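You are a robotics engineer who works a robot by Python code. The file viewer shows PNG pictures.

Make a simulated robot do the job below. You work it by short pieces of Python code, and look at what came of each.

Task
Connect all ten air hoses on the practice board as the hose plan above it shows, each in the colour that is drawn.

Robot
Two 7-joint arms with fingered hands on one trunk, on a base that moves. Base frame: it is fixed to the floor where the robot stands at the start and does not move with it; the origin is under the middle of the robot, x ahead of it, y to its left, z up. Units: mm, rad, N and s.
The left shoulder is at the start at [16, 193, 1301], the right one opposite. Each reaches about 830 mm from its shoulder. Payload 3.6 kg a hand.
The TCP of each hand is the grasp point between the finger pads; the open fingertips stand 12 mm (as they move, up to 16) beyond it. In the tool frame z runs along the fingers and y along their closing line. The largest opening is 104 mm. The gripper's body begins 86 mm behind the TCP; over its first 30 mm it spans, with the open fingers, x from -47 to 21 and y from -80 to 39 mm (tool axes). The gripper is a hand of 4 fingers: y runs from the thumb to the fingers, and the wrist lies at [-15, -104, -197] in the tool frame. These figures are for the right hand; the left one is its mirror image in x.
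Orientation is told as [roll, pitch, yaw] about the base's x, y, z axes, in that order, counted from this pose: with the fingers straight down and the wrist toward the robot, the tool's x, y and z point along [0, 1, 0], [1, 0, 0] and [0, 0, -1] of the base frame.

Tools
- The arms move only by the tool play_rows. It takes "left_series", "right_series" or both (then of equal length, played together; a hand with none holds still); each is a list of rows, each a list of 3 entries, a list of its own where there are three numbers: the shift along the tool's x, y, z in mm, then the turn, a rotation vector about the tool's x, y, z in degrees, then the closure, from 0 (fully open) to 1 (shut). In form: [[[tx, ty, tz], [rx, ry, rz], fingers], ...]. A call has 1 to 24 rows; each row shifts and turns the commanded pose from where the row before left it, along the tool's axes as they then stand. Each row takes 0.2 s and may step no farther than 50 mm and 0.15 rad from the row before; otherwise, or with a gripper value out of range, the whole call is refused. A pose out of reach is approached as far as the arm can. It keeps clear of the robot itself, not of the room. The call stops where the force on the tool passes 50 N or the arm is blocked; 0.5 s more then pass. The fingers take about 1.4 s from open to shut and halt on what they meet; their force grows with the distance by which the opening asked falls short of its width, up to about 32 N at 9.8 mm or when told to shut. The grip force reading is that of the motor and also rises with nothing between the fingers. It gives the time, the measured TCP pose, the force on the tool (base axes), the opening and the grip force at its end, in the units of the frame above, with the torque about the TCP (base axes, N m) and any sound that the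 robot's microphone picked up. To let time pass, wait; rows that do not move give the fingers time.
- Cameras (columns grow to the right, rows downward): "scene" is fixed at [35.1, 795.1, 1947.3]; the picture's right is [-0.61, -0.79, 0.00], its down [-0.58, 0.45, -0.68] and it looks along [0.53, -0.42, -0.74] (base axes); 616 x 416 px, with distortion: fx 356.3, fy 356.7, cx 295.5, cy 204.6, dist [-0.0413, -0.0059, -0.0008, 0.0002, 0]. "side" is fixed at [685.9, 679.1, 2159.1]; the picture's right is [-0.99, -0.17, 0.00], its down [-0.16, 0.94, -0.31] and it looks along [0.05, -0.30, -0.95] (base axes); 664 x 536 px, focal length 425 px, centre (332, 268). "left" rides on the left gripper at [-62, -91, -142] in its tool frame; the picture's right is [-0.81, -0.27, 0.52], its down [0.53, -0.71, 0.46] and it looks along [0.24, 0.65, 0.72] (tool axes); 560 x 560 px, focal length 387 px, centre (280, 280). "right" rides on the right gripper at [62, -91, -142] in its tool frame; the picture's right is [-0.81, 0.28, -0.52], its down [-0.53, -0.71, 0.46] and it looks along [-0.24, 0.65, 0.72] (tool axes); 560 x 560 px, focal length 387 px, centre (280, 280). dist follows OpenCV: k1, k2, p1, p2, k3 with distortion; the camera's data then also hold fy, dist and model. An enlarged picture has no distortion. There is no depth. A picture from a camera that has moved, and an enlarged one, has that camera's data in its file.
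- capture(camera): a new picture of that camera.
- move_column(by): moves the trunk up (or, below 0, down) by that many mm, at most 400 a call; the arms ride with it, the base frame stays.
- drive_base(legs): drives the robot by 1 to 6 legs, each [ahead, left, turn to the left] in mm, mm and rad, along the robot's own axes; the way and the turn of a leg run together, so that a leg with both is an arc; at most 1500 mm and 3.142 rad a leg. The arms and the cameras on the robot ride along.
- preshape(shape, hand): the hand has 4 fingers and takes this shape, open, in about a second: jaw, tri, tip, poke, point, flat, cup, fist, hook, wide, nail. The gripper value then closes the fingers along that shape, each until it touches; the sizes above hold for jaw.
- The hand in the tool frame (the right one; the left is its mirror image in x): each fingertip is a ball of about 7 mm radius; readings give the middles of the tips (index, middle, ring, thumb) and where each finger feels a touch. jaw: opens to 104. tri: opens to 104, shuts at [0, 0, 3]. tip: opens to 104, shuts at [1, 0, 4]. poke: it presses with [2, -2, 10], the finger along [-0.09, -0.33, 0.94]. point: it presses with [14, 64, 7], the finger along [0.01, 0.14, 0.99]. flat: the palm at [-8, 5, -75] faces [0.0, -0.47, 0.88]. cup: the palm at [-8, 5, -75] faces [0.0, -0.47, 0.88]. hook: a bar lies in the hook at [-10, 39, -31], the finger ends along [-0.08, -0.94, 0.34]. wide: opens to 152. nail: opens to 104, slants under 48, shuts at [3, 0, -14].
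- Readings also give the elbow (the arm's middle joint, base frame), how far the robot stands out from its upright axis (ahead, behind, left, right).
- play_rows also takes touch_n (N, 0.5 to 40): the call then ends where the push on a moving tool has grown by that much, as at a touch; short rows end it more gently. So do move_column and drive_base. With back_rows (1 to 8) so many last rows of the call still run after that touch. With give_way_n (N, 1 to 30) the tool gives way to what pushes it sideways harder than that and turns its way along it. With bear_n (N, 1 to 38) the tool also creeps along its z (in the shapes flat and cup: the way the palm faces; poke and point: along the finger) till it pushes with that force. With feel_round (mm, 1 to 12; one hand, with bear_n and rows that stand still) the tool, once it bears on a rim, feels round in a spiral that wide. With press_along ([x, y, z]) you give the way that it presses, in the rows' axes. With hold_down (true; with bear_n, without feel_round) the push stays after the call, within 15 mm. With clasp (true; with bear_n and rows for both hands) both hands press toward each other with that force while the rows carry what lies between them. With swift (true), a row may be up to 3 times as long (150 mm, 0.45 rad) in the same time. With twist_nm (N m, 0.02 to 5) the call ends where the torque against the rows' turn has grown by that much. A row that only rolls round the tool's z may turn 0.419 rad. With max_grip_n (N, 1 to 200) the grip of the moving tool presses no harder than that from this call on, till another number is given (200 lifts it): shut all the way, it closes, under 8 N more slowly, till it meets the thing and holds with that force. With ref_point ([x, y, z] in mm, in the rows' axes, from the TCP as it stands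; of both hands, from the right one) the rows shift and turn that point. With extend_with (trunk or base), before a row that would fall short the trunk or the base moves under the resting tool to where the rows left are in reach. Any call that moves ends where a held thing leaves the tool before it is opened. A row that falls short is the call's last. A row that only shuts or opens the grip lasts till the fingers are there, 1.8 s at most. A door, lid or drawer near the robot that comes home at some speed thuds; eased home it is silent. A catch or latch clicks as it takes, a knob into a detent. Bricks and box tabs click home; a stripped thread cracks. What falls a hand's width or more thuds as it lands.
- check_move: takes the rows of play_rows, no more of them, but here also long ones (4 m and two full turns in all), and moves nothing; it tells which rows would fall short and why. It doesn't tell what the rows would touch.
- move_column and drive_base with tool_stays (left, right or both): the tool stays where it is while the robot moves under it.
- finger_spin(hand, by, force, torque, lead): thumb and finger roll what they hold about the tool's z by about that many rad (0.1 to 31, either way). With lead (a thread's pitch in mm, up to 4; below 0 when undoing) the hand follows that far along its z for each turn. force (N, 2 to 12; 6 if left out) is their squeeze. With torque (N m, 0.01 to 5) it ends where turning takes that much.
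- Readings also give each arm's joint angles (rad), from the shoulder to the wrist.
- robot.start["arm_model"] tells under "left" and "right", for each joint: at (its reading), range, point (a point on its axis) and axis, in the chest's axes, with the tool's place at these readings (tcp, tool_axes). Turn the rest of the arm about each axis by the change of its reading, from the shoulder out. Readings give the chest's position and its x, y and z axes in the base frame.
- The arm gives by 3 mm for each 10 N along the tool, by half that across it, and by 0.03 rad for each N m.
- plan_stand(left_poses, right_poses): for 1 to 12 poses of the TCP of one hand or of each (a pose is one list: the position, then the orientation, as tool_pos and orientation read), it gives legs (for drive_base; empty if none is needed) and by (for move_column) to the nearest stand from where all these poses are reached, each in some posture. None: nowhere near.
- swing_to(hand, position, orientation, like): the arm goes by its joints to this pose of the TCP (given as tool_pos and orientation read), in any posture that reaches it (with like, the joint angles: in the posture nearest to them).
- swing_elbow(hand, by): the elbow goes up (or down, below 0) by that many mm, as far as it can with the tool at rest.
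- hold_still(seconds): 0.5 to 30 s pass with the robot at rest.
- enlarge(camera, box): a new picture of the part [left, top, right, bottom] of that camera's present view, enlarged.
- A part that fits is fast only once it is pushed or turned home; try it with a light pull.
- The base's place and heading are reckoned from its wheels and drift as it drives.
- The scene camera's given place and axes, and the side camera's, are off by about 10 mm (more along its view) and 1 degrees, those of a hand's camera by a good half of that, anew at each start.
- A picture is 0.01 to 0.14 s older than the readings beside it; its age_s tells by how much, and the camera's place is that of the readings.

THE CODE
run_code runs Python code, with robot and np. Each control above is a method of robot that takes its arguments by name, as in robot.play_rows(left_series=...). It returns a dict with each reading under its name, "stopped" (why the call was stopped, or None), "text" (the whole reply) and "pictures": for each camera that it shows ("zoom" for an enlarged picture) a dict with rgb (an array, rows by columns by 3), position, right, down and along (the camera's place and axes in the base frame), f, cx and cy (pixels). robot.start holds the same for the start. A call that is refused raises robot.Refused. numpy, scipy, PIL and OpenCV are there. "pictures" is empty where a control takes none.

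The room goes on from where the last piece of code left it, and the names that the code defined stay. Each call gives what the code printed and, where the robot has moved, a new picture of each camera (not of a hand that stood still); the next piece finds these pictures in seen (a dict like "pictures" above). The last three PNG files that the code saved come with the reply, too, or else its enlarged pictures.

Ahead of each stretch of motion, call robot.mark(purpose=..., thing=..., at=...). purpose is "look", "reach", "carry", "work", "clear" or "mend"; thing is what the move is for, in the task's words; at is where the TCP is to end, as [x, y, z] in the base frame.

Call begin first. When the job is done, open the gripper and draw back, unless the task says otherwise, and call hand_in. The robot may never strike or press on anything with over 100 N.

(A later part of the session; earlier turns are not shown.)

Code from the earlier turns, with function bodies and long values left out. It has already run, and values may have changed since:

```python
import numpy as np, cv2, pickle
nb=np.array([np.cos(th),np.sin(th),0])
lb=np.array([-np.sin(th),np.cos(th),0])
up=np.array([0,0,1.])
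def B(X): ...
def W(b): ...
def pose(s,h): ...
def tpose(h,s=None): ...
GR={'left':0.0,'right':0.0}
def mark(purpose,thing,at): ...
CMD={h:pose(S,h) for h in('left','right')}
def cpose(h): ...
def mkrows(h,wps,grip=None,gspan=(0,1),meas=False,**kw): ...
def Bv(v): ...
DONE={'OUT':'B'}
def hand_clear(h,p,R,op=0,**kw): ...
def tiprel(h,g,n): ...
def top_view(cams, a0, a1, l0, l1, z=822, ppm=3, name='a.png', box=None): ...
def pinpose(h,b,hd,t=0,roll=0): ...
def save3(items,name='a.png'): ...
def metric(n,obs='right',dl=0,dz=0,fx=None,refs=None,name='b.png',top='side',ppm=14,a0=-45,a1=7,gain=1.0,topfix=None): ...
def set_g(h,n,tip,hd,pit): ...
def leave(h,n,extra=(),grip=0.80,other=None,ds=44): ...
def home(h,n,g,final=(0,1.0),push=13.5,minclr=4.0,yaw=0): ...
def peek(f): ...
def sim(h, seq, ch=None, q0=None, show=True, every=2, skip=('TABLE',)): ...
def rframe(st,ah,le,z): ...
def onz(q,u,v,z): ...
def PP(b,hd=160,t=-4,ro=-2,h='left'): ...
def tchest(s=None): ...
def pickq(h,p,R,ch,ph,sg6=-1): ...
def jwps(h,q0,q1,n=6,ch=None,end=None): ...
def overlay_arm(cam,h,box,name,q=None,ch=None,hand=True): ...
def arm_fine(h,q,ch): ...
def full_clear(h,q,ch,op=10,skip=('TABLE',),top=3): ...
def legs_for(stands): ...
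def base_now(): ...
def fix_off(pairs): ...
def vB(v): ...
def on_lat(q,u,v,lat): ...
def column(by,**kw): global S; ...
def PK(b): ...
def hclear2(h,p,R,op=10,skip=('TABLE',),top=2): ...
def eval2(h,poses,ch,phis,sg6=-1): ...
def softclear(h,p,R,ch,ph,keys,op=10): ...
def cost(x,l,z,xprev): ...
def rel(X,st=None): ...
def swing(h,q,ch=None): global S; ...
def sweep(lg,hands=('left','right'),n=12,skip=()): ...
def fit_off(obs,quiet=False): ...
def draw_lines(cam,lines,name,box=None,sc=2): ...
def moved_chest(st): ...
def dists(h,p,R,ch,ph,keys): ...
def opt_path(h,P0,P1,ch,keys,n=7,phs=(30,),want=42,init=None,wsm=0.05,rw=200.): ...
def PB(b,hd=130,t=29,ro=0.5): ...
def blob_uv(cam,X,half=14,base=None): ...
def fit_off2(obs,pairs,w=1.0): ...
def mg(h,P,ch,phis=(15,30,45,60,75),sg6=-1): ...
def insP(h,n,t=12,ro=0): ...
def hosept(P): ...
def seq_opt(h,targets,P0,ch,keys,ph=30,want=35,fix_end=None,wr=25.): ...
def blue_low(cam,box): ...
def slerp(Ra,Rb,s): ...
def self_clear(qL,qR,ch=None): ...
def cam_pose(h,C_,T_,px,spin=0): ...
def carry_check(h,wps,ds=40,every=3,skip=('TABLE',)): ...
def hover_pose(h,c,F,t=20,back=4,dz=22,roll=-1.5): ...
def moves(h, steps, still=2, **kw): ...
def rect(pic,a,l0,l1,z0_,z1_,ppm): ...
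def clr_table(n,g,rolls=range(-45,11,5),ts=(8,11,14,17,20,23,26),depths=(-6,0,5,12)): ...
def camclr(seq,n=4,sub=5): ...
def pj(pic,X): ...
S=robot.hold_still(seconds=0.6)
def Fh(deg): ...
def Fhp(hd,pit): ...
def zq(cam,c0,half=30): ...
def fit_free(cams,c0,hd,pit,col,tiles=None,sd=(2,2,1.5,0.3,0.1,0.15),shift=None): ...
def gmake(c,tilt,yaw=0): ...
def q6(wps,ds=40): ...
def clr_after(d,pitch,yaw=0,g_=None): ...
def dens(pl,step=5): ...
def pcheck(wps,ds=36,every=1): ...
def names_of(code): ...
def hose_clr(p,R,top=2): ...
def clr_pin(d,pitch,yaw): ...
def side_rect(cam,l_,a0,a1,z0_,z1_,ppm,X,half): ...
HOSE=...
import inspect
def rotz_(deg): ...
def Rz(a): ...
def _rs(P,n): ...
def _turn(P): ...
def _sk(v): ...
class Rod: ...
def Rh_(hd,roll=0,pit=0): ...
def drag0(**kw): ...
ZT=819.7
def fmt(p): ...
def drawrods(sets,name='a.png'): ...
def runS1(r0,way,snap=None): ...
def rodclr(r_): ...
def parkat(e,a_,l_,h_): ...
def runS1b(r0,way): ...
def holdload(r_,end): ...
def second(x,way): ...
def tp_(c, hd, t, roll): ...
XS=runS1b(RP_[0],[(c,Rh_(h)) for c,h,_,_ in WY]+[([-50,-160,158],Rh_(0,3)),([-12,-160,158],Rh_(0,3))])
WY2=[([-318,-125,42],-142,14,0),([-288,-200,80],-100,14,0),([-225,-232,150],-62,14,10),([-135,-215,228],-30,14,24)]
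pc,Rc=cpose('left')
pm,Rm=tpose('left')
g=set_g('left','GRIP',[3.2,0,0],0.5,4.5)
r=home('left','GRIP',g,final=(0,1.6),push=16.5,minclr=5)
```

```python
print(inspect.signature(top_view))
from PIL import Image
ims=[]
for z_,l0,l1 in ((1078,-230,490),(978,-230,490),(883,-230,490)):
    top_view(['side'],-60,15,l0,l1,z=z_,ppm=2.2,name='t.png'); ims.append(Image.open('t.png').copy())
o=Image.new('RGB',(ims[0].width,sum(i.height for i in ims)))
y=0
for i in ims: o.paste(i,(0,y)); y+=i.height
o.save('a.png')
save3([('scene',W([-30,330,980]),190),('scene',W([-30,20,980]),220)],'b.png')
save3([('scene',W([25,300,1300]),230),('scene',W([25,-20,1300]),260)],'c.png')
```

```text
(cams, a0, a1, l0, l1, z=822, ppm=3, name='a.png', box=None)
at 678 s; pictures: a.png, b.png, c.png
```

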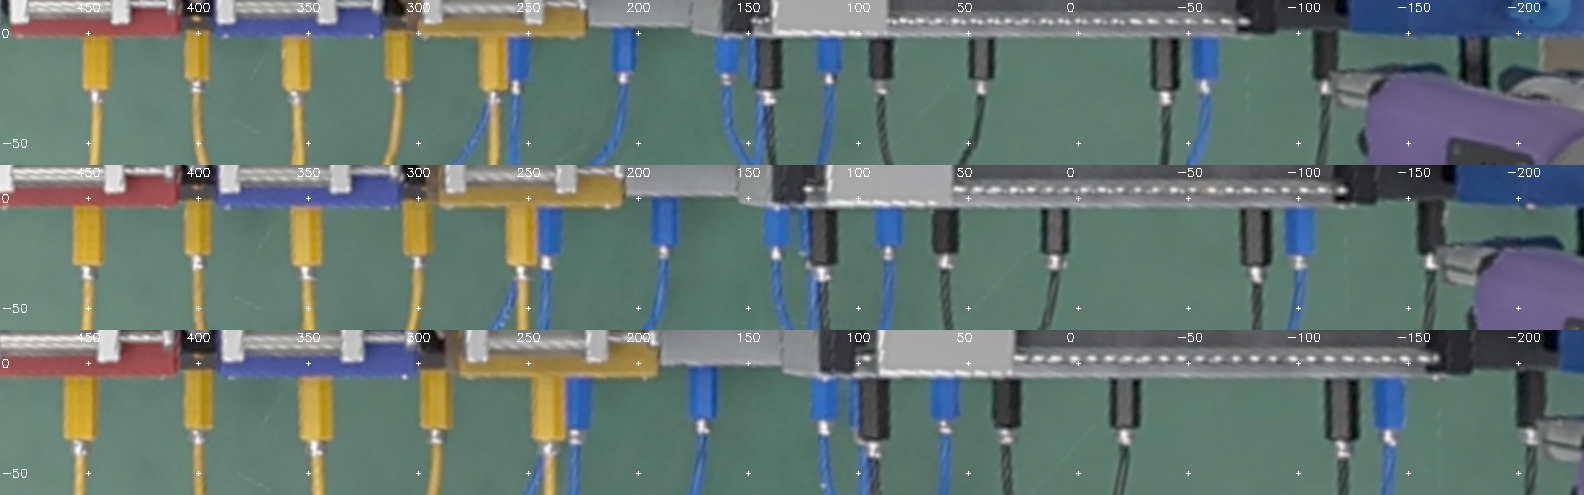

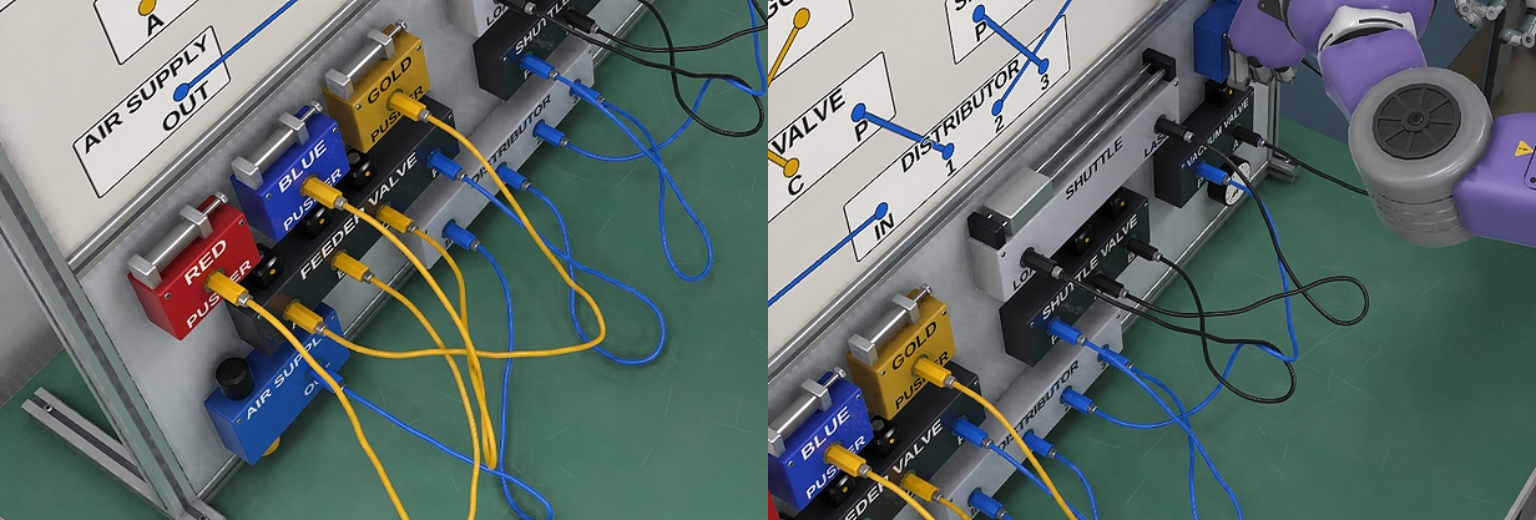

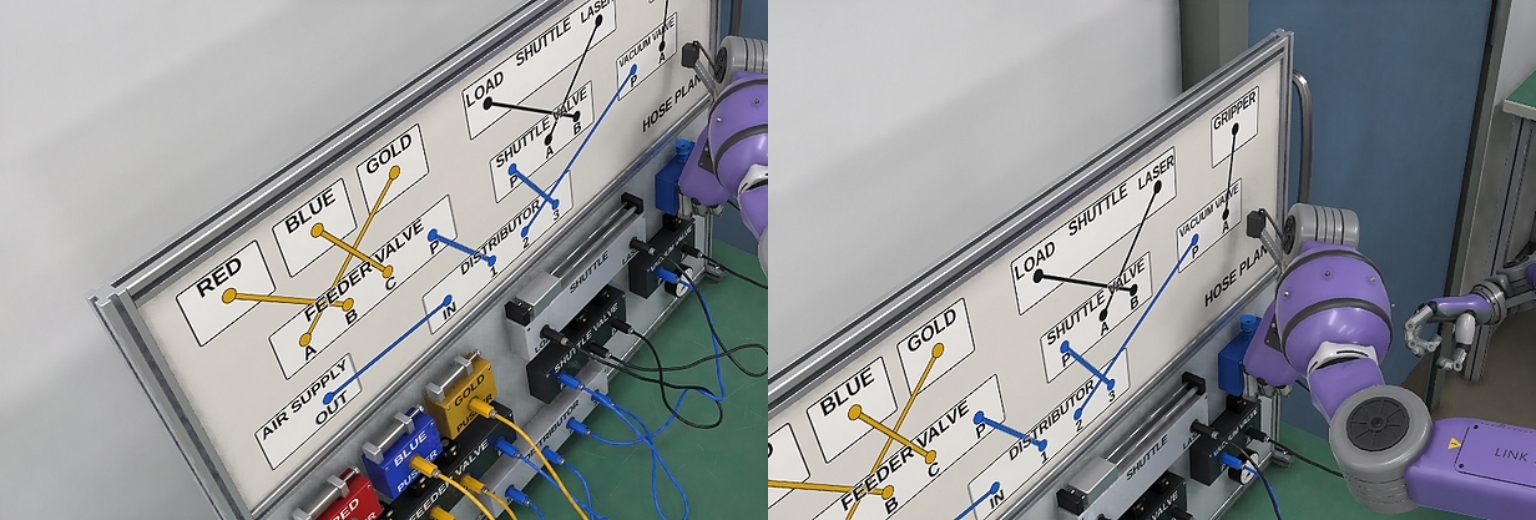

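```python
y=second(XS,[(c,Rh_(h,ro)) for c,h,_,ro in WY2]+[([-64,-186,258],Rh_(0,32)),([-12,-180,258],Rh_(0,32))])
Xd,_=_rs(y[0].nodes()[1:-1],90); HOSE['K3']=np.array([W(x+[0,0,ZT]) for x in Xd])
pc,Rc=cpose('left')
wps=[(pc-Rc[:,2]*16-nb*14,Rc),pinpose('left',[-95,-160,1122],-14,15,28),pinpose('left',[-210,-120,1125],-45,14,14),pinpose('left',[-330,-40,1090],-72,12,0)]
rows=pcheck(wps,ds=42)
rowsL,seqL=mkrows('left',wps,grip=0.0,gspan=(0.3,1),ds=42)
pr_,Rr_=cpose('right')
wr_=[(pr_-nb*150+up*20-lb*10,Rr_)]
rowsR,seqR=mkrows('right',wr_,grip=0.0,gspan=(0.1,1),ds=150/(len(rowsL)-1.5))
print(len(rowsL),len(rowsR),[round(r_[2],2) for r_ in rowsL],[round(r_[2],2) for r_ in rowsR])
n_=max(len(rowsL),len(rowsR))
rowsL=rowsL+[[[0,0,0],[0,0,0],0.0]]*(n_-len(rowsL)); rowsR=rowsR+[[[0,0,0],[0,0,0],0.0]]*(n_-len(rowsR))
print(robot.check_move(left_series=rowsL,right_series=rowsR)['text'][:400])
```

```text
0 [ -34. -178. 1083.] [(10, 'plugGRIP', 'i')] [(14, 'K3', 'i'), (67, 'K1', 'iPIP')]
1 [ -66. -171. 1098.] [(37, 'plugGRIP', 'i')] [(33, 'K3', 'i'), (62, 'K1', 'iPIP')]
2 [ -97. -166. 1107.] [(66, 'plugGRIP', 'i')] [(54, 'K3', 'i'), (68, 'K1', 'iPIP')]
3 [-121. -157. 1109.] [(89, 'plugGRIP', 'i')] [(70, 'K3', 'i'), (74, 'K1', 'iPIP')]
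4 [-144. -149. 1110.] [(103, 'plugLASER', 'iPIP')] [(82, 'K1', 'iPIP'), (85, 'K3', 'i')]
5 [-168. -140. 1110.] [(116, 'plugLASER', 'iPIP')] [(92, 'K1', 'iPIP'), (101, 'K3', 'i')]
6 [-191. -131. 1110.] [(132, 'plugLASER', 'iPIP')] [(104, 'K1', 'iPIP'), (117, 'K3', 'i')]
7 [-215. -120. 1109.] [(149, 'plugLASER', 'iPIP')] [(117, 'K1', 'iPIP'), (136, 'K3', 'i')]
8 [-241. -103. 1102.] [(167, 'plugLASER', 'iPIP')] [(129, 'K1', 'iPIP'), (144, 'K3', 'i')]
9 [-268.  -84. 1094.] [(187, 'plugLASER', 'iPIP')] [(139, 'K1', 'iDIP'), (156, 'K3', 'i')]
10 [-294.  -65. 1086.] [(210, 'plugLASER', 'iPIP')] [(144, 'K1', 'iDIP'), (173, 'K3', 'i')]
11 [-321.  -47. 1078.] [(235, 'plugLASER', 'iPIP')] [(152, 'K1', 'iDIP'), (184, 'B1', 'iPIP')]
12 [-330.  -40. 1075.] [(244, 'plugLASER', 'iPIP')] [(156, 'K1', 'iDIP'), (187, 'B1', 'iPIP')]
q6 (np.float64(-1.95), 181.7, 9.8, 13)
13 13 [0.82, 0.82, 0.82, 0.81, 0.72, 0.63, 0.54, 0.45, 0.36, 0.27, 0.18, 0.09, 0.0] [0.78, 0.73, 0.67, 0.6, 0.53, 0.47, 0.4, 0.33, 0.27, 0.2, 0.13, 0.07, 0.0]
left hand would fall short: row 10, 11, 12, 13 (row 10: joint 4 at its end (1 is at the shoulder); short by 16.0 mm and 0.052 rad; the last pose is in reach with the trunk moved by -300.0 mm; with extend_with the robot looks for a place from which the rows are in reach)
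left fingertips at the last pose, as now bent (base frame): [[471.0, 144.0, 1087.0], [445.0, 145.0, 1118.0], [430.0, 157.0, 1124.
at 678 s; pictures: scene, side
```

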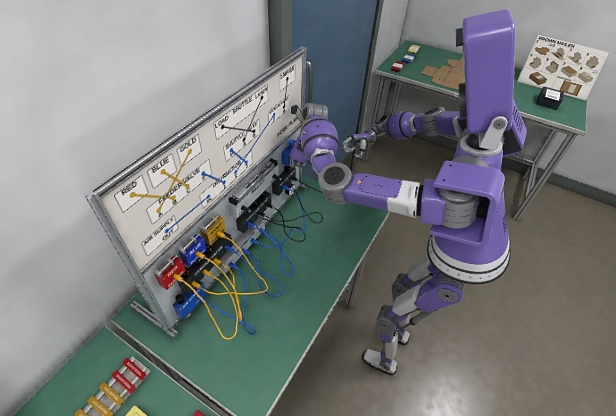

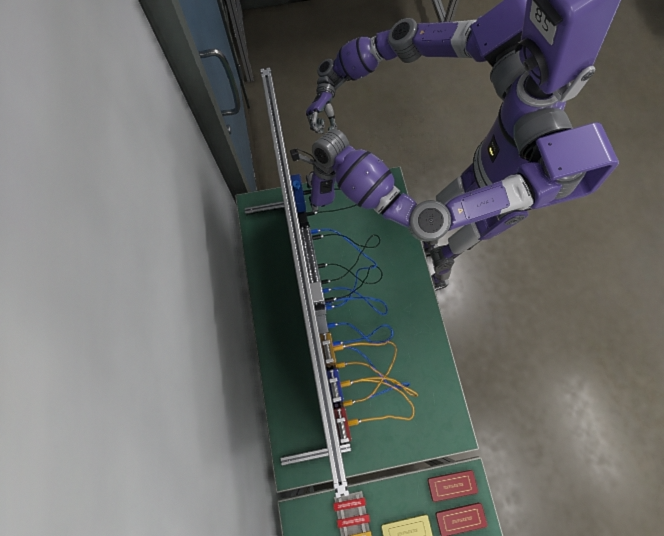

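```python
wps=[(pc-Rc[:,2]*16-nb*14,Rc),pinpose('left',[-95,-162,1122],-14,15,27),pinpose('left',[-185,-140,1122],-46,14,8),pinpose('left',[-245,-120,1112],-72,12,-18)]
rows=pcheck(wps,ds=42,every=2)
rowsL,seqL=mkrows('left',wps,grip=0.0,gspan=(0.3,1),ds=42)
rowsR,seqR=mkrows('right',wr_,grip=0.0,gspan=(0.1,1),ds=150/(len(rowsL)-1.5))
print(len(rowsL),len(rowsR))
n_=max(len(rowsL),len(rowsR))
rowsL=rowsL+[[[0,0,0],[0,0,0],0.0]]*(n_-len(rowsL)); rowsR=rowsR+[[[0,0,0],[0,0,0],0.0]]*(n_-len(rowsR))
print(robot.check_move(left_series=rowsL,right_series=rowsR)['text'][:700])
for p_,R_ in seqL[3::3]: print(hand_clear('left',p_,R_,op=90,top=1))
for p_,R_ in seqR[::4]: print('R',np.round(B(p_)),hand_clear('right',p_,R_,op=90,top=1))
```

```text
0 [ -34. -178. 1083.] [(10, 'plugGRIP', 'i')] [(14, 'K3', 'i'), (67, 'K1', 'iPIP')]
2 [ -96. -168. 1107.] [(65, 'plugGRIP', 'i')] [(53, 'K3', 'i'), (70, 'K1', 'iPIP')]
4 [-132. -158. 1108.] [(96, 'plugGRIP', 'i')] [(73, 'K3', 'i'), (82, 'K1', 'iPIP')]
6 [-166. -148. 1108.] [(119, 'plugLASER', 'iPIP')] [(94, 'K3', 'i'), (97, 'K1', 'iPIP')]
8 [-195. -138. 1106.] [(140, 'plugLASER', 'iPIP')] [(113, 'K3', 'i'), (115, 'K1', 'iPIP')]
10 [-216. -129. 1102.] [(160, 'plugLASER', 'iPIP')] [(127, 'K3', 'th'), (131, 'K1', 'iPIP')]
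12 [-237. -120. 1099.] [(182, 'plugLASER', 'iPIP')] [(132, 'K3', 'th'), (147, 'K1', 'iDIP')]
13 [-241. -119. 1098.] [(187, 'plugLASER', 'iPIP')] [(133, 'K3', 'th'), (150, 'K1', 'iDIP')]
q6 (np.float64(-1.99), 44.7, 10.0, 14)
14 14
left hand would fall short: row 13, 14 (row 13: joint 4 at its end (1 is at the shoulder); short by 13.0 mm and 0.122 rad; no clear posture reaches the last pose from here; it does with the base 0.0 mm ahead and 100.0 to the left; it does with the tool turned by [0.035, 0.262, 0.017] rad about the base axes; with extend_with the robot looks for a place from which the rows are in reach)
left fingertips at the last pose, as now bent (base frame): [[579.0, 100.0, 1114.0], [546.0, 95.0, 1137.0], [530.0, 106.0, 1141.0], [553.0, 80.0, 1105.0]]
right fingertips at the last pose, as now bent (base frame): [[684.0, -237.0, 976.0], [692.0, -279.0, 974.0], [704.0, -288.0, 964.0], [661.0, -262.0, 959.0]
[(63.0, 'plugLASER', 'i')]
[(89.2, 'plugLASER', 'i')]
[(118.9, 'plugLASER', 'i')]
[(153.3, 'plugLASER', 'i')]
R [-127. -456.  938.] [(154.6, 'TABLE', 'th')]
R [-173. -459.  944.] [(160.9, 'TABLE', 'th')]
R [-220. -462.  950.] [(167.3, 'TABLE', 'th')]
R [-267. -465.  956.] [(173.7, 'TABLE', 'th')]
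at 678 s; pictures: scene, side
```

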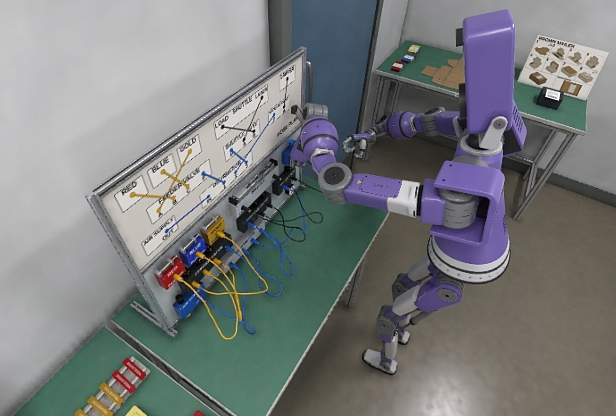

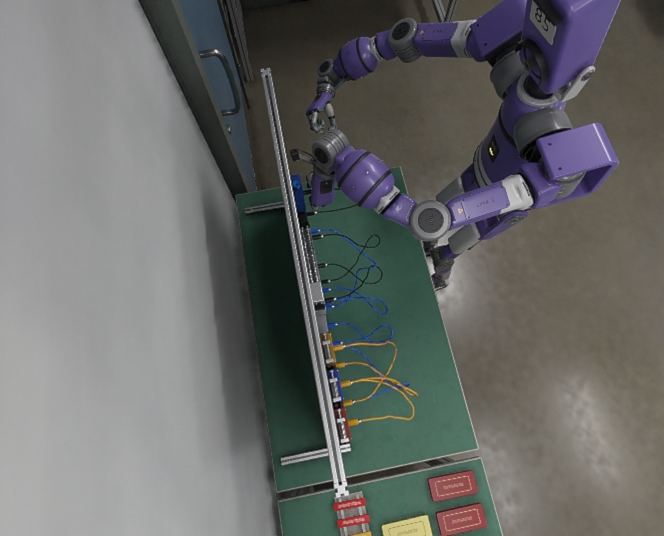

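```python
ch=tchest()
for b_,h_,ro in [([-240,-190,1105],-65,25),([-230,-170,1110],-55,30),([-230,-200,1110],-60,30),([-240,-150,1110],-70,30),([-220,-170,1110],-50,35)]:
    print(b_,h_,ro,mg('left',pinpose('left',b_,h_,13,ro),ch))
wps=[(pc-Rc[:,2]*16-nb*14,Rc),pinpose('left',[-100,-166,1120],-15,15,32),pinpose('left',[-232,-175,1112],-55,13,32)]
rows=pcheck(wps,ds=42,every=2)
rowsL,seqL=mkrows('left',wps,grip=0.0,gspan=(0.3,1),ds=42)
rowsR,seqR=mkrows('right',wr_,grip=0.0,gspan=(0.1,1),ds=150/(len(rowsL)-1.5))
print(len(rowsL),len(rowsR),[round(r_[2],2) for r_ in rowsL])
n_=max(len(rowsL),len(rowsR))
rowsL=rowsL+[[[0,0,0],[0,0,0],0.0]]*(n_-len(rowsL)); rowsR=rowsR+[[[0,0,0],[0,0,0],0.0]]*(n_-len(rowsR))
print(robot.check_move(left_series=rowsL,right_series=rowsR)['text'][:700])
```

```text
[-240, -190, 1105] -65 25 0.26
[-230, -170, 1110] -55 30 0.27
[-230, -200, 1110] -60 30 0.28
[-240, -150, 1110] -70 30 0.33
[-220, -170, 1110] -50 35 0.31
0 [ -35. -179. 1084.] [(10, 'plugGRIP', 'i')] [(14, 'K3', 'i'), (67, 'K1', 'iPIP')]
2 [-105. -174. 1106.] [(69, 'plugGRIP', 'i')] [(51, 'K3', 'i'), (74, 'K1', 'iPIP')]
4 [-155. -176. 1104.] [(103, 'plugGRIP', 'iPIP')] [(69, 'K3', 'iDIP'), (92, 'K1', 'iPIP')]
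6 [-205. -178. 1101.] [(132, 'plugGRIP', 'iPIP')] [(88, 'K3', 'i'), (115, 'K1', 'iPIP')]
8 [-238. -180. 1099.] [(154, 'plugGRIP', 'iPIP')] [(99, 'K3', 'iPIP'), (134, 'K1', 'iPIP')]
q6 (np.float64(-1.84), 0.1, 10.2, 9)
9 9 [0.82, 0.82, 0.78, 0.65, 0.52, 0.39, 0.26, 0.13, 0.0]
every row is in reach
left fingertips at the last pose, as now bent (base frame): [[606.0, 54.0, 1100.0], [591.0, 64.0, 1136.0], [575.0, 74.0, 1143.0], [590.0, 32.0, 1119.0]]
right fingertips at the last pose, as now bent (base frame): [[683.0, -237.0, 977.0], [691.0, -279.0, 974.0], [703.0, -288.0, 965.0], [660.0, -262.0, 959.0]]
at 678 s; pictures: scene, side
```

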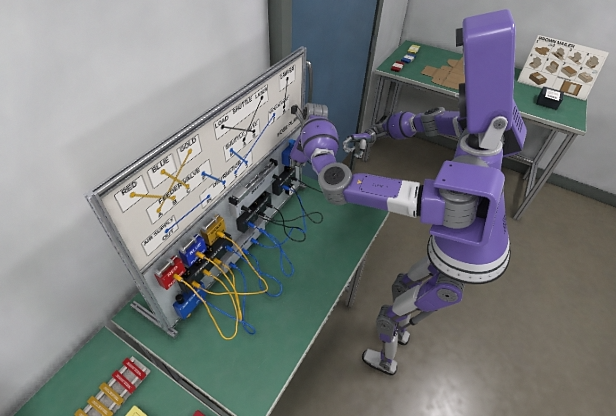

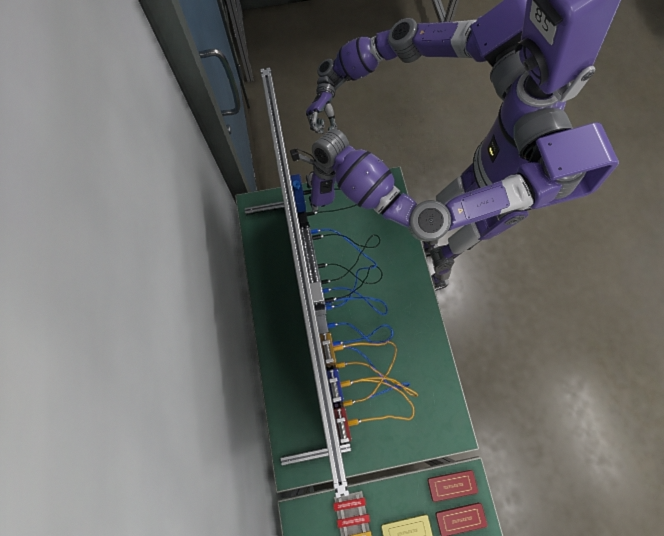

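```python
mark('clear','practice board with all ten hoses connected',wps[-1][0])
S=robot.play_rows(left_series=rowsL,right_series=rowsR)
print(S['stopped'],S['left_grip_width'],S['right_grip_width'],S['left_contact_force'],S['right_contact_force'],S.get('left_touch'),S.get('right_touch'),S.get('heard'))
for h in('left','right'): CMD[h]=pose(h,S) if len(inspect.signature(pose).parameters)>1 else CMD[h]; GR[h]=0.0
print(np.round(B(tpose('left')[0])),np.round(B(tpose('right')[0])))
top_view(['side'],-300,30,-330,520,z=960,ppm=1.6,name='a.png')
save3([('right',W([-15,-150,1030]),110),('scene',W([-60,-140,1010]),150)],'b.png')
save3([('scene',W([-15,400,891]),45),('scene',W([-15,170,885]),90)],'c.png')
```

```text
None 88.6 93.0 [-0.6, -0.6, 0.2] [-0.2, 0.4, 0.4] None None None
Traceback (most recent call last):
  File "code503", line 4, in <module>
    for h in('left','right'): CMD[h]=pose(h,S) if len(inspect.signature(pose).parameters)>1 else CMD[h]; GR[h]=0.0
                                     ~~~~^^^^^
TypeError: unsupported operand type(s) for +: 'dict' and 'str'
at 680 s; pictures: scene, right, left, side
```

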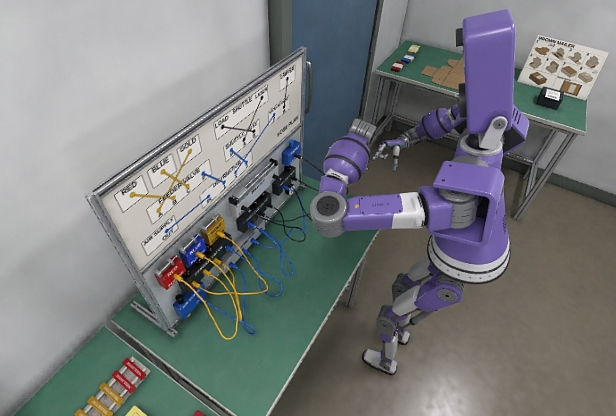

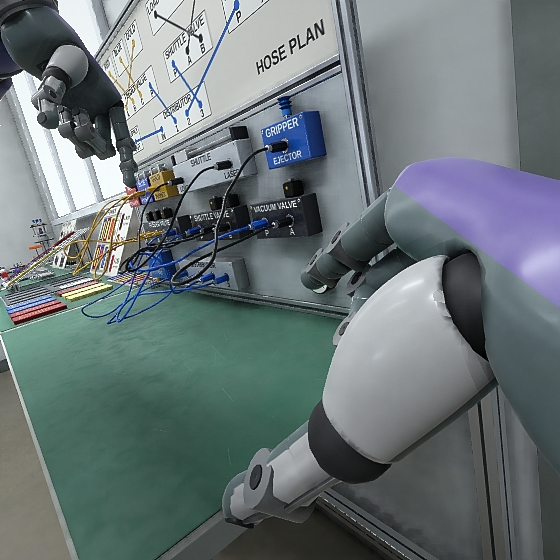

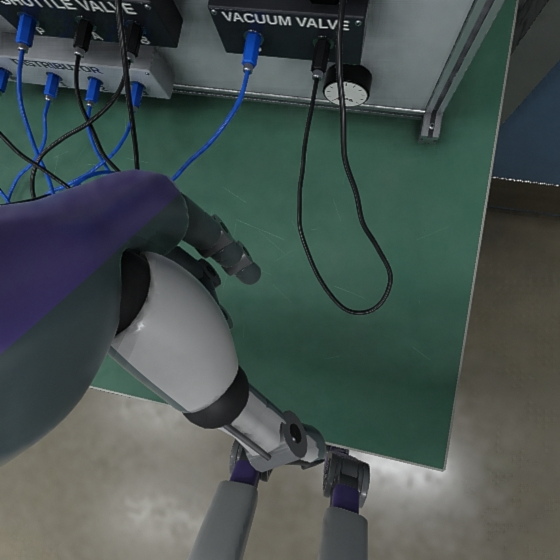

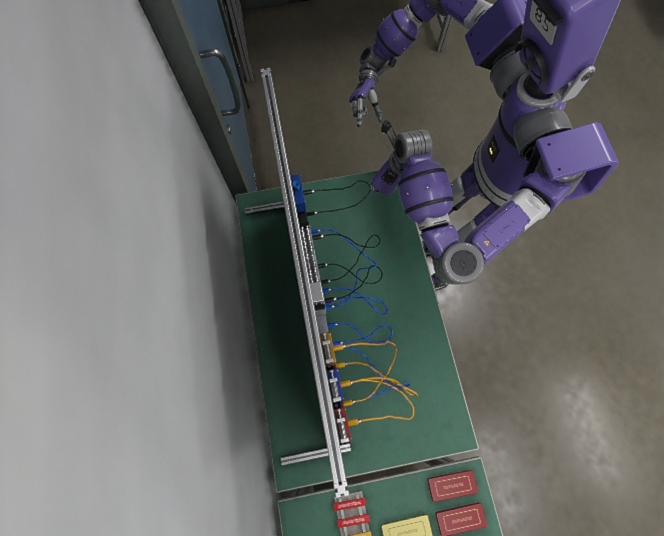

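```python
top_view(['side'],-300,30,-330,520,z=960,ppm=1.7,name='a.png')
save3([('right',W([-15,-150,1030]),100),('right',W([-15,130,885]),110)],'b.png')
save3([('scene',W([-15,400,891]),45),('scene',W([-15,170,885]),90)],'c.png')
```

```text
at 684 s; pictures: a.png, b.png, c.png
```

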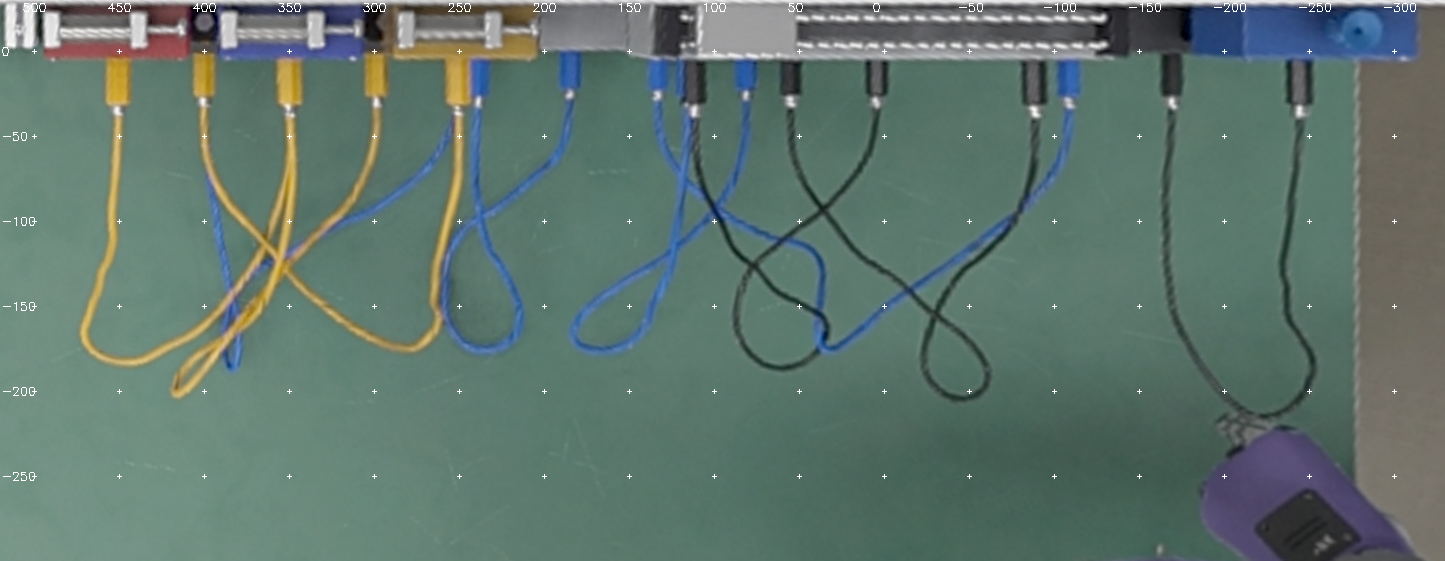

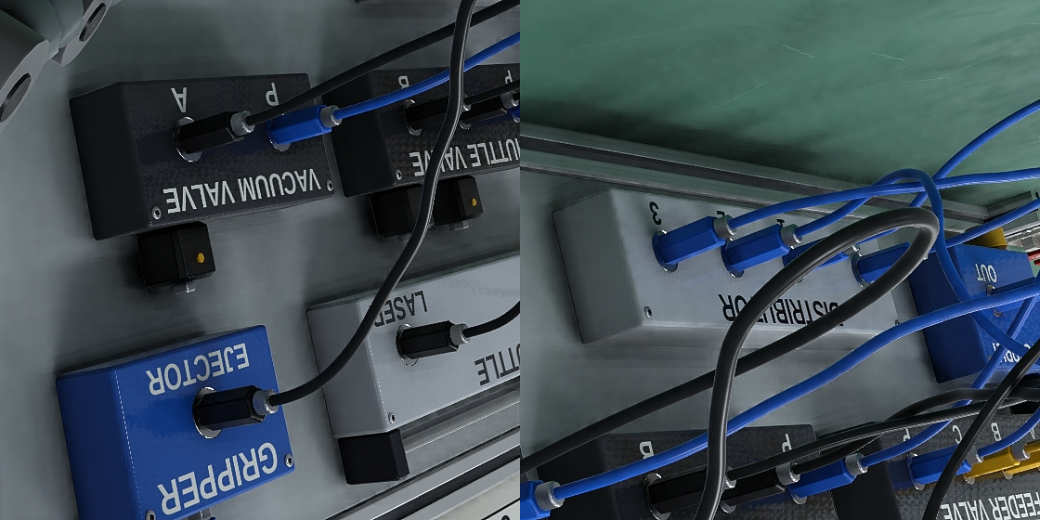

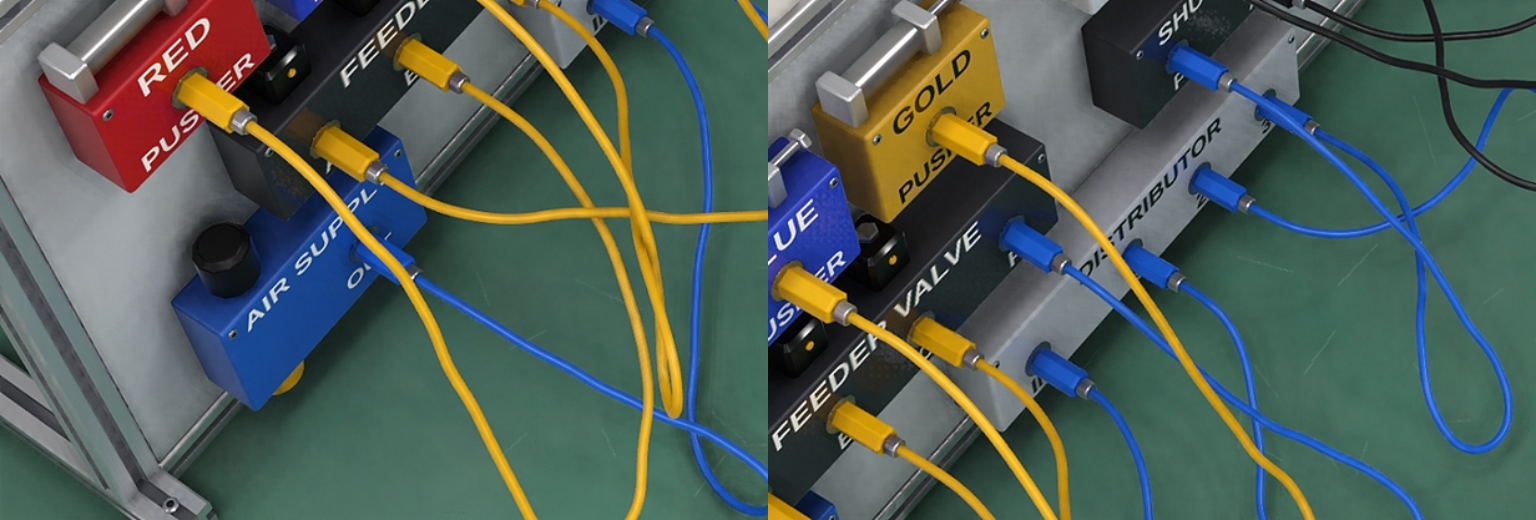

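Request:
hand_in()

```text
Handed in.
```

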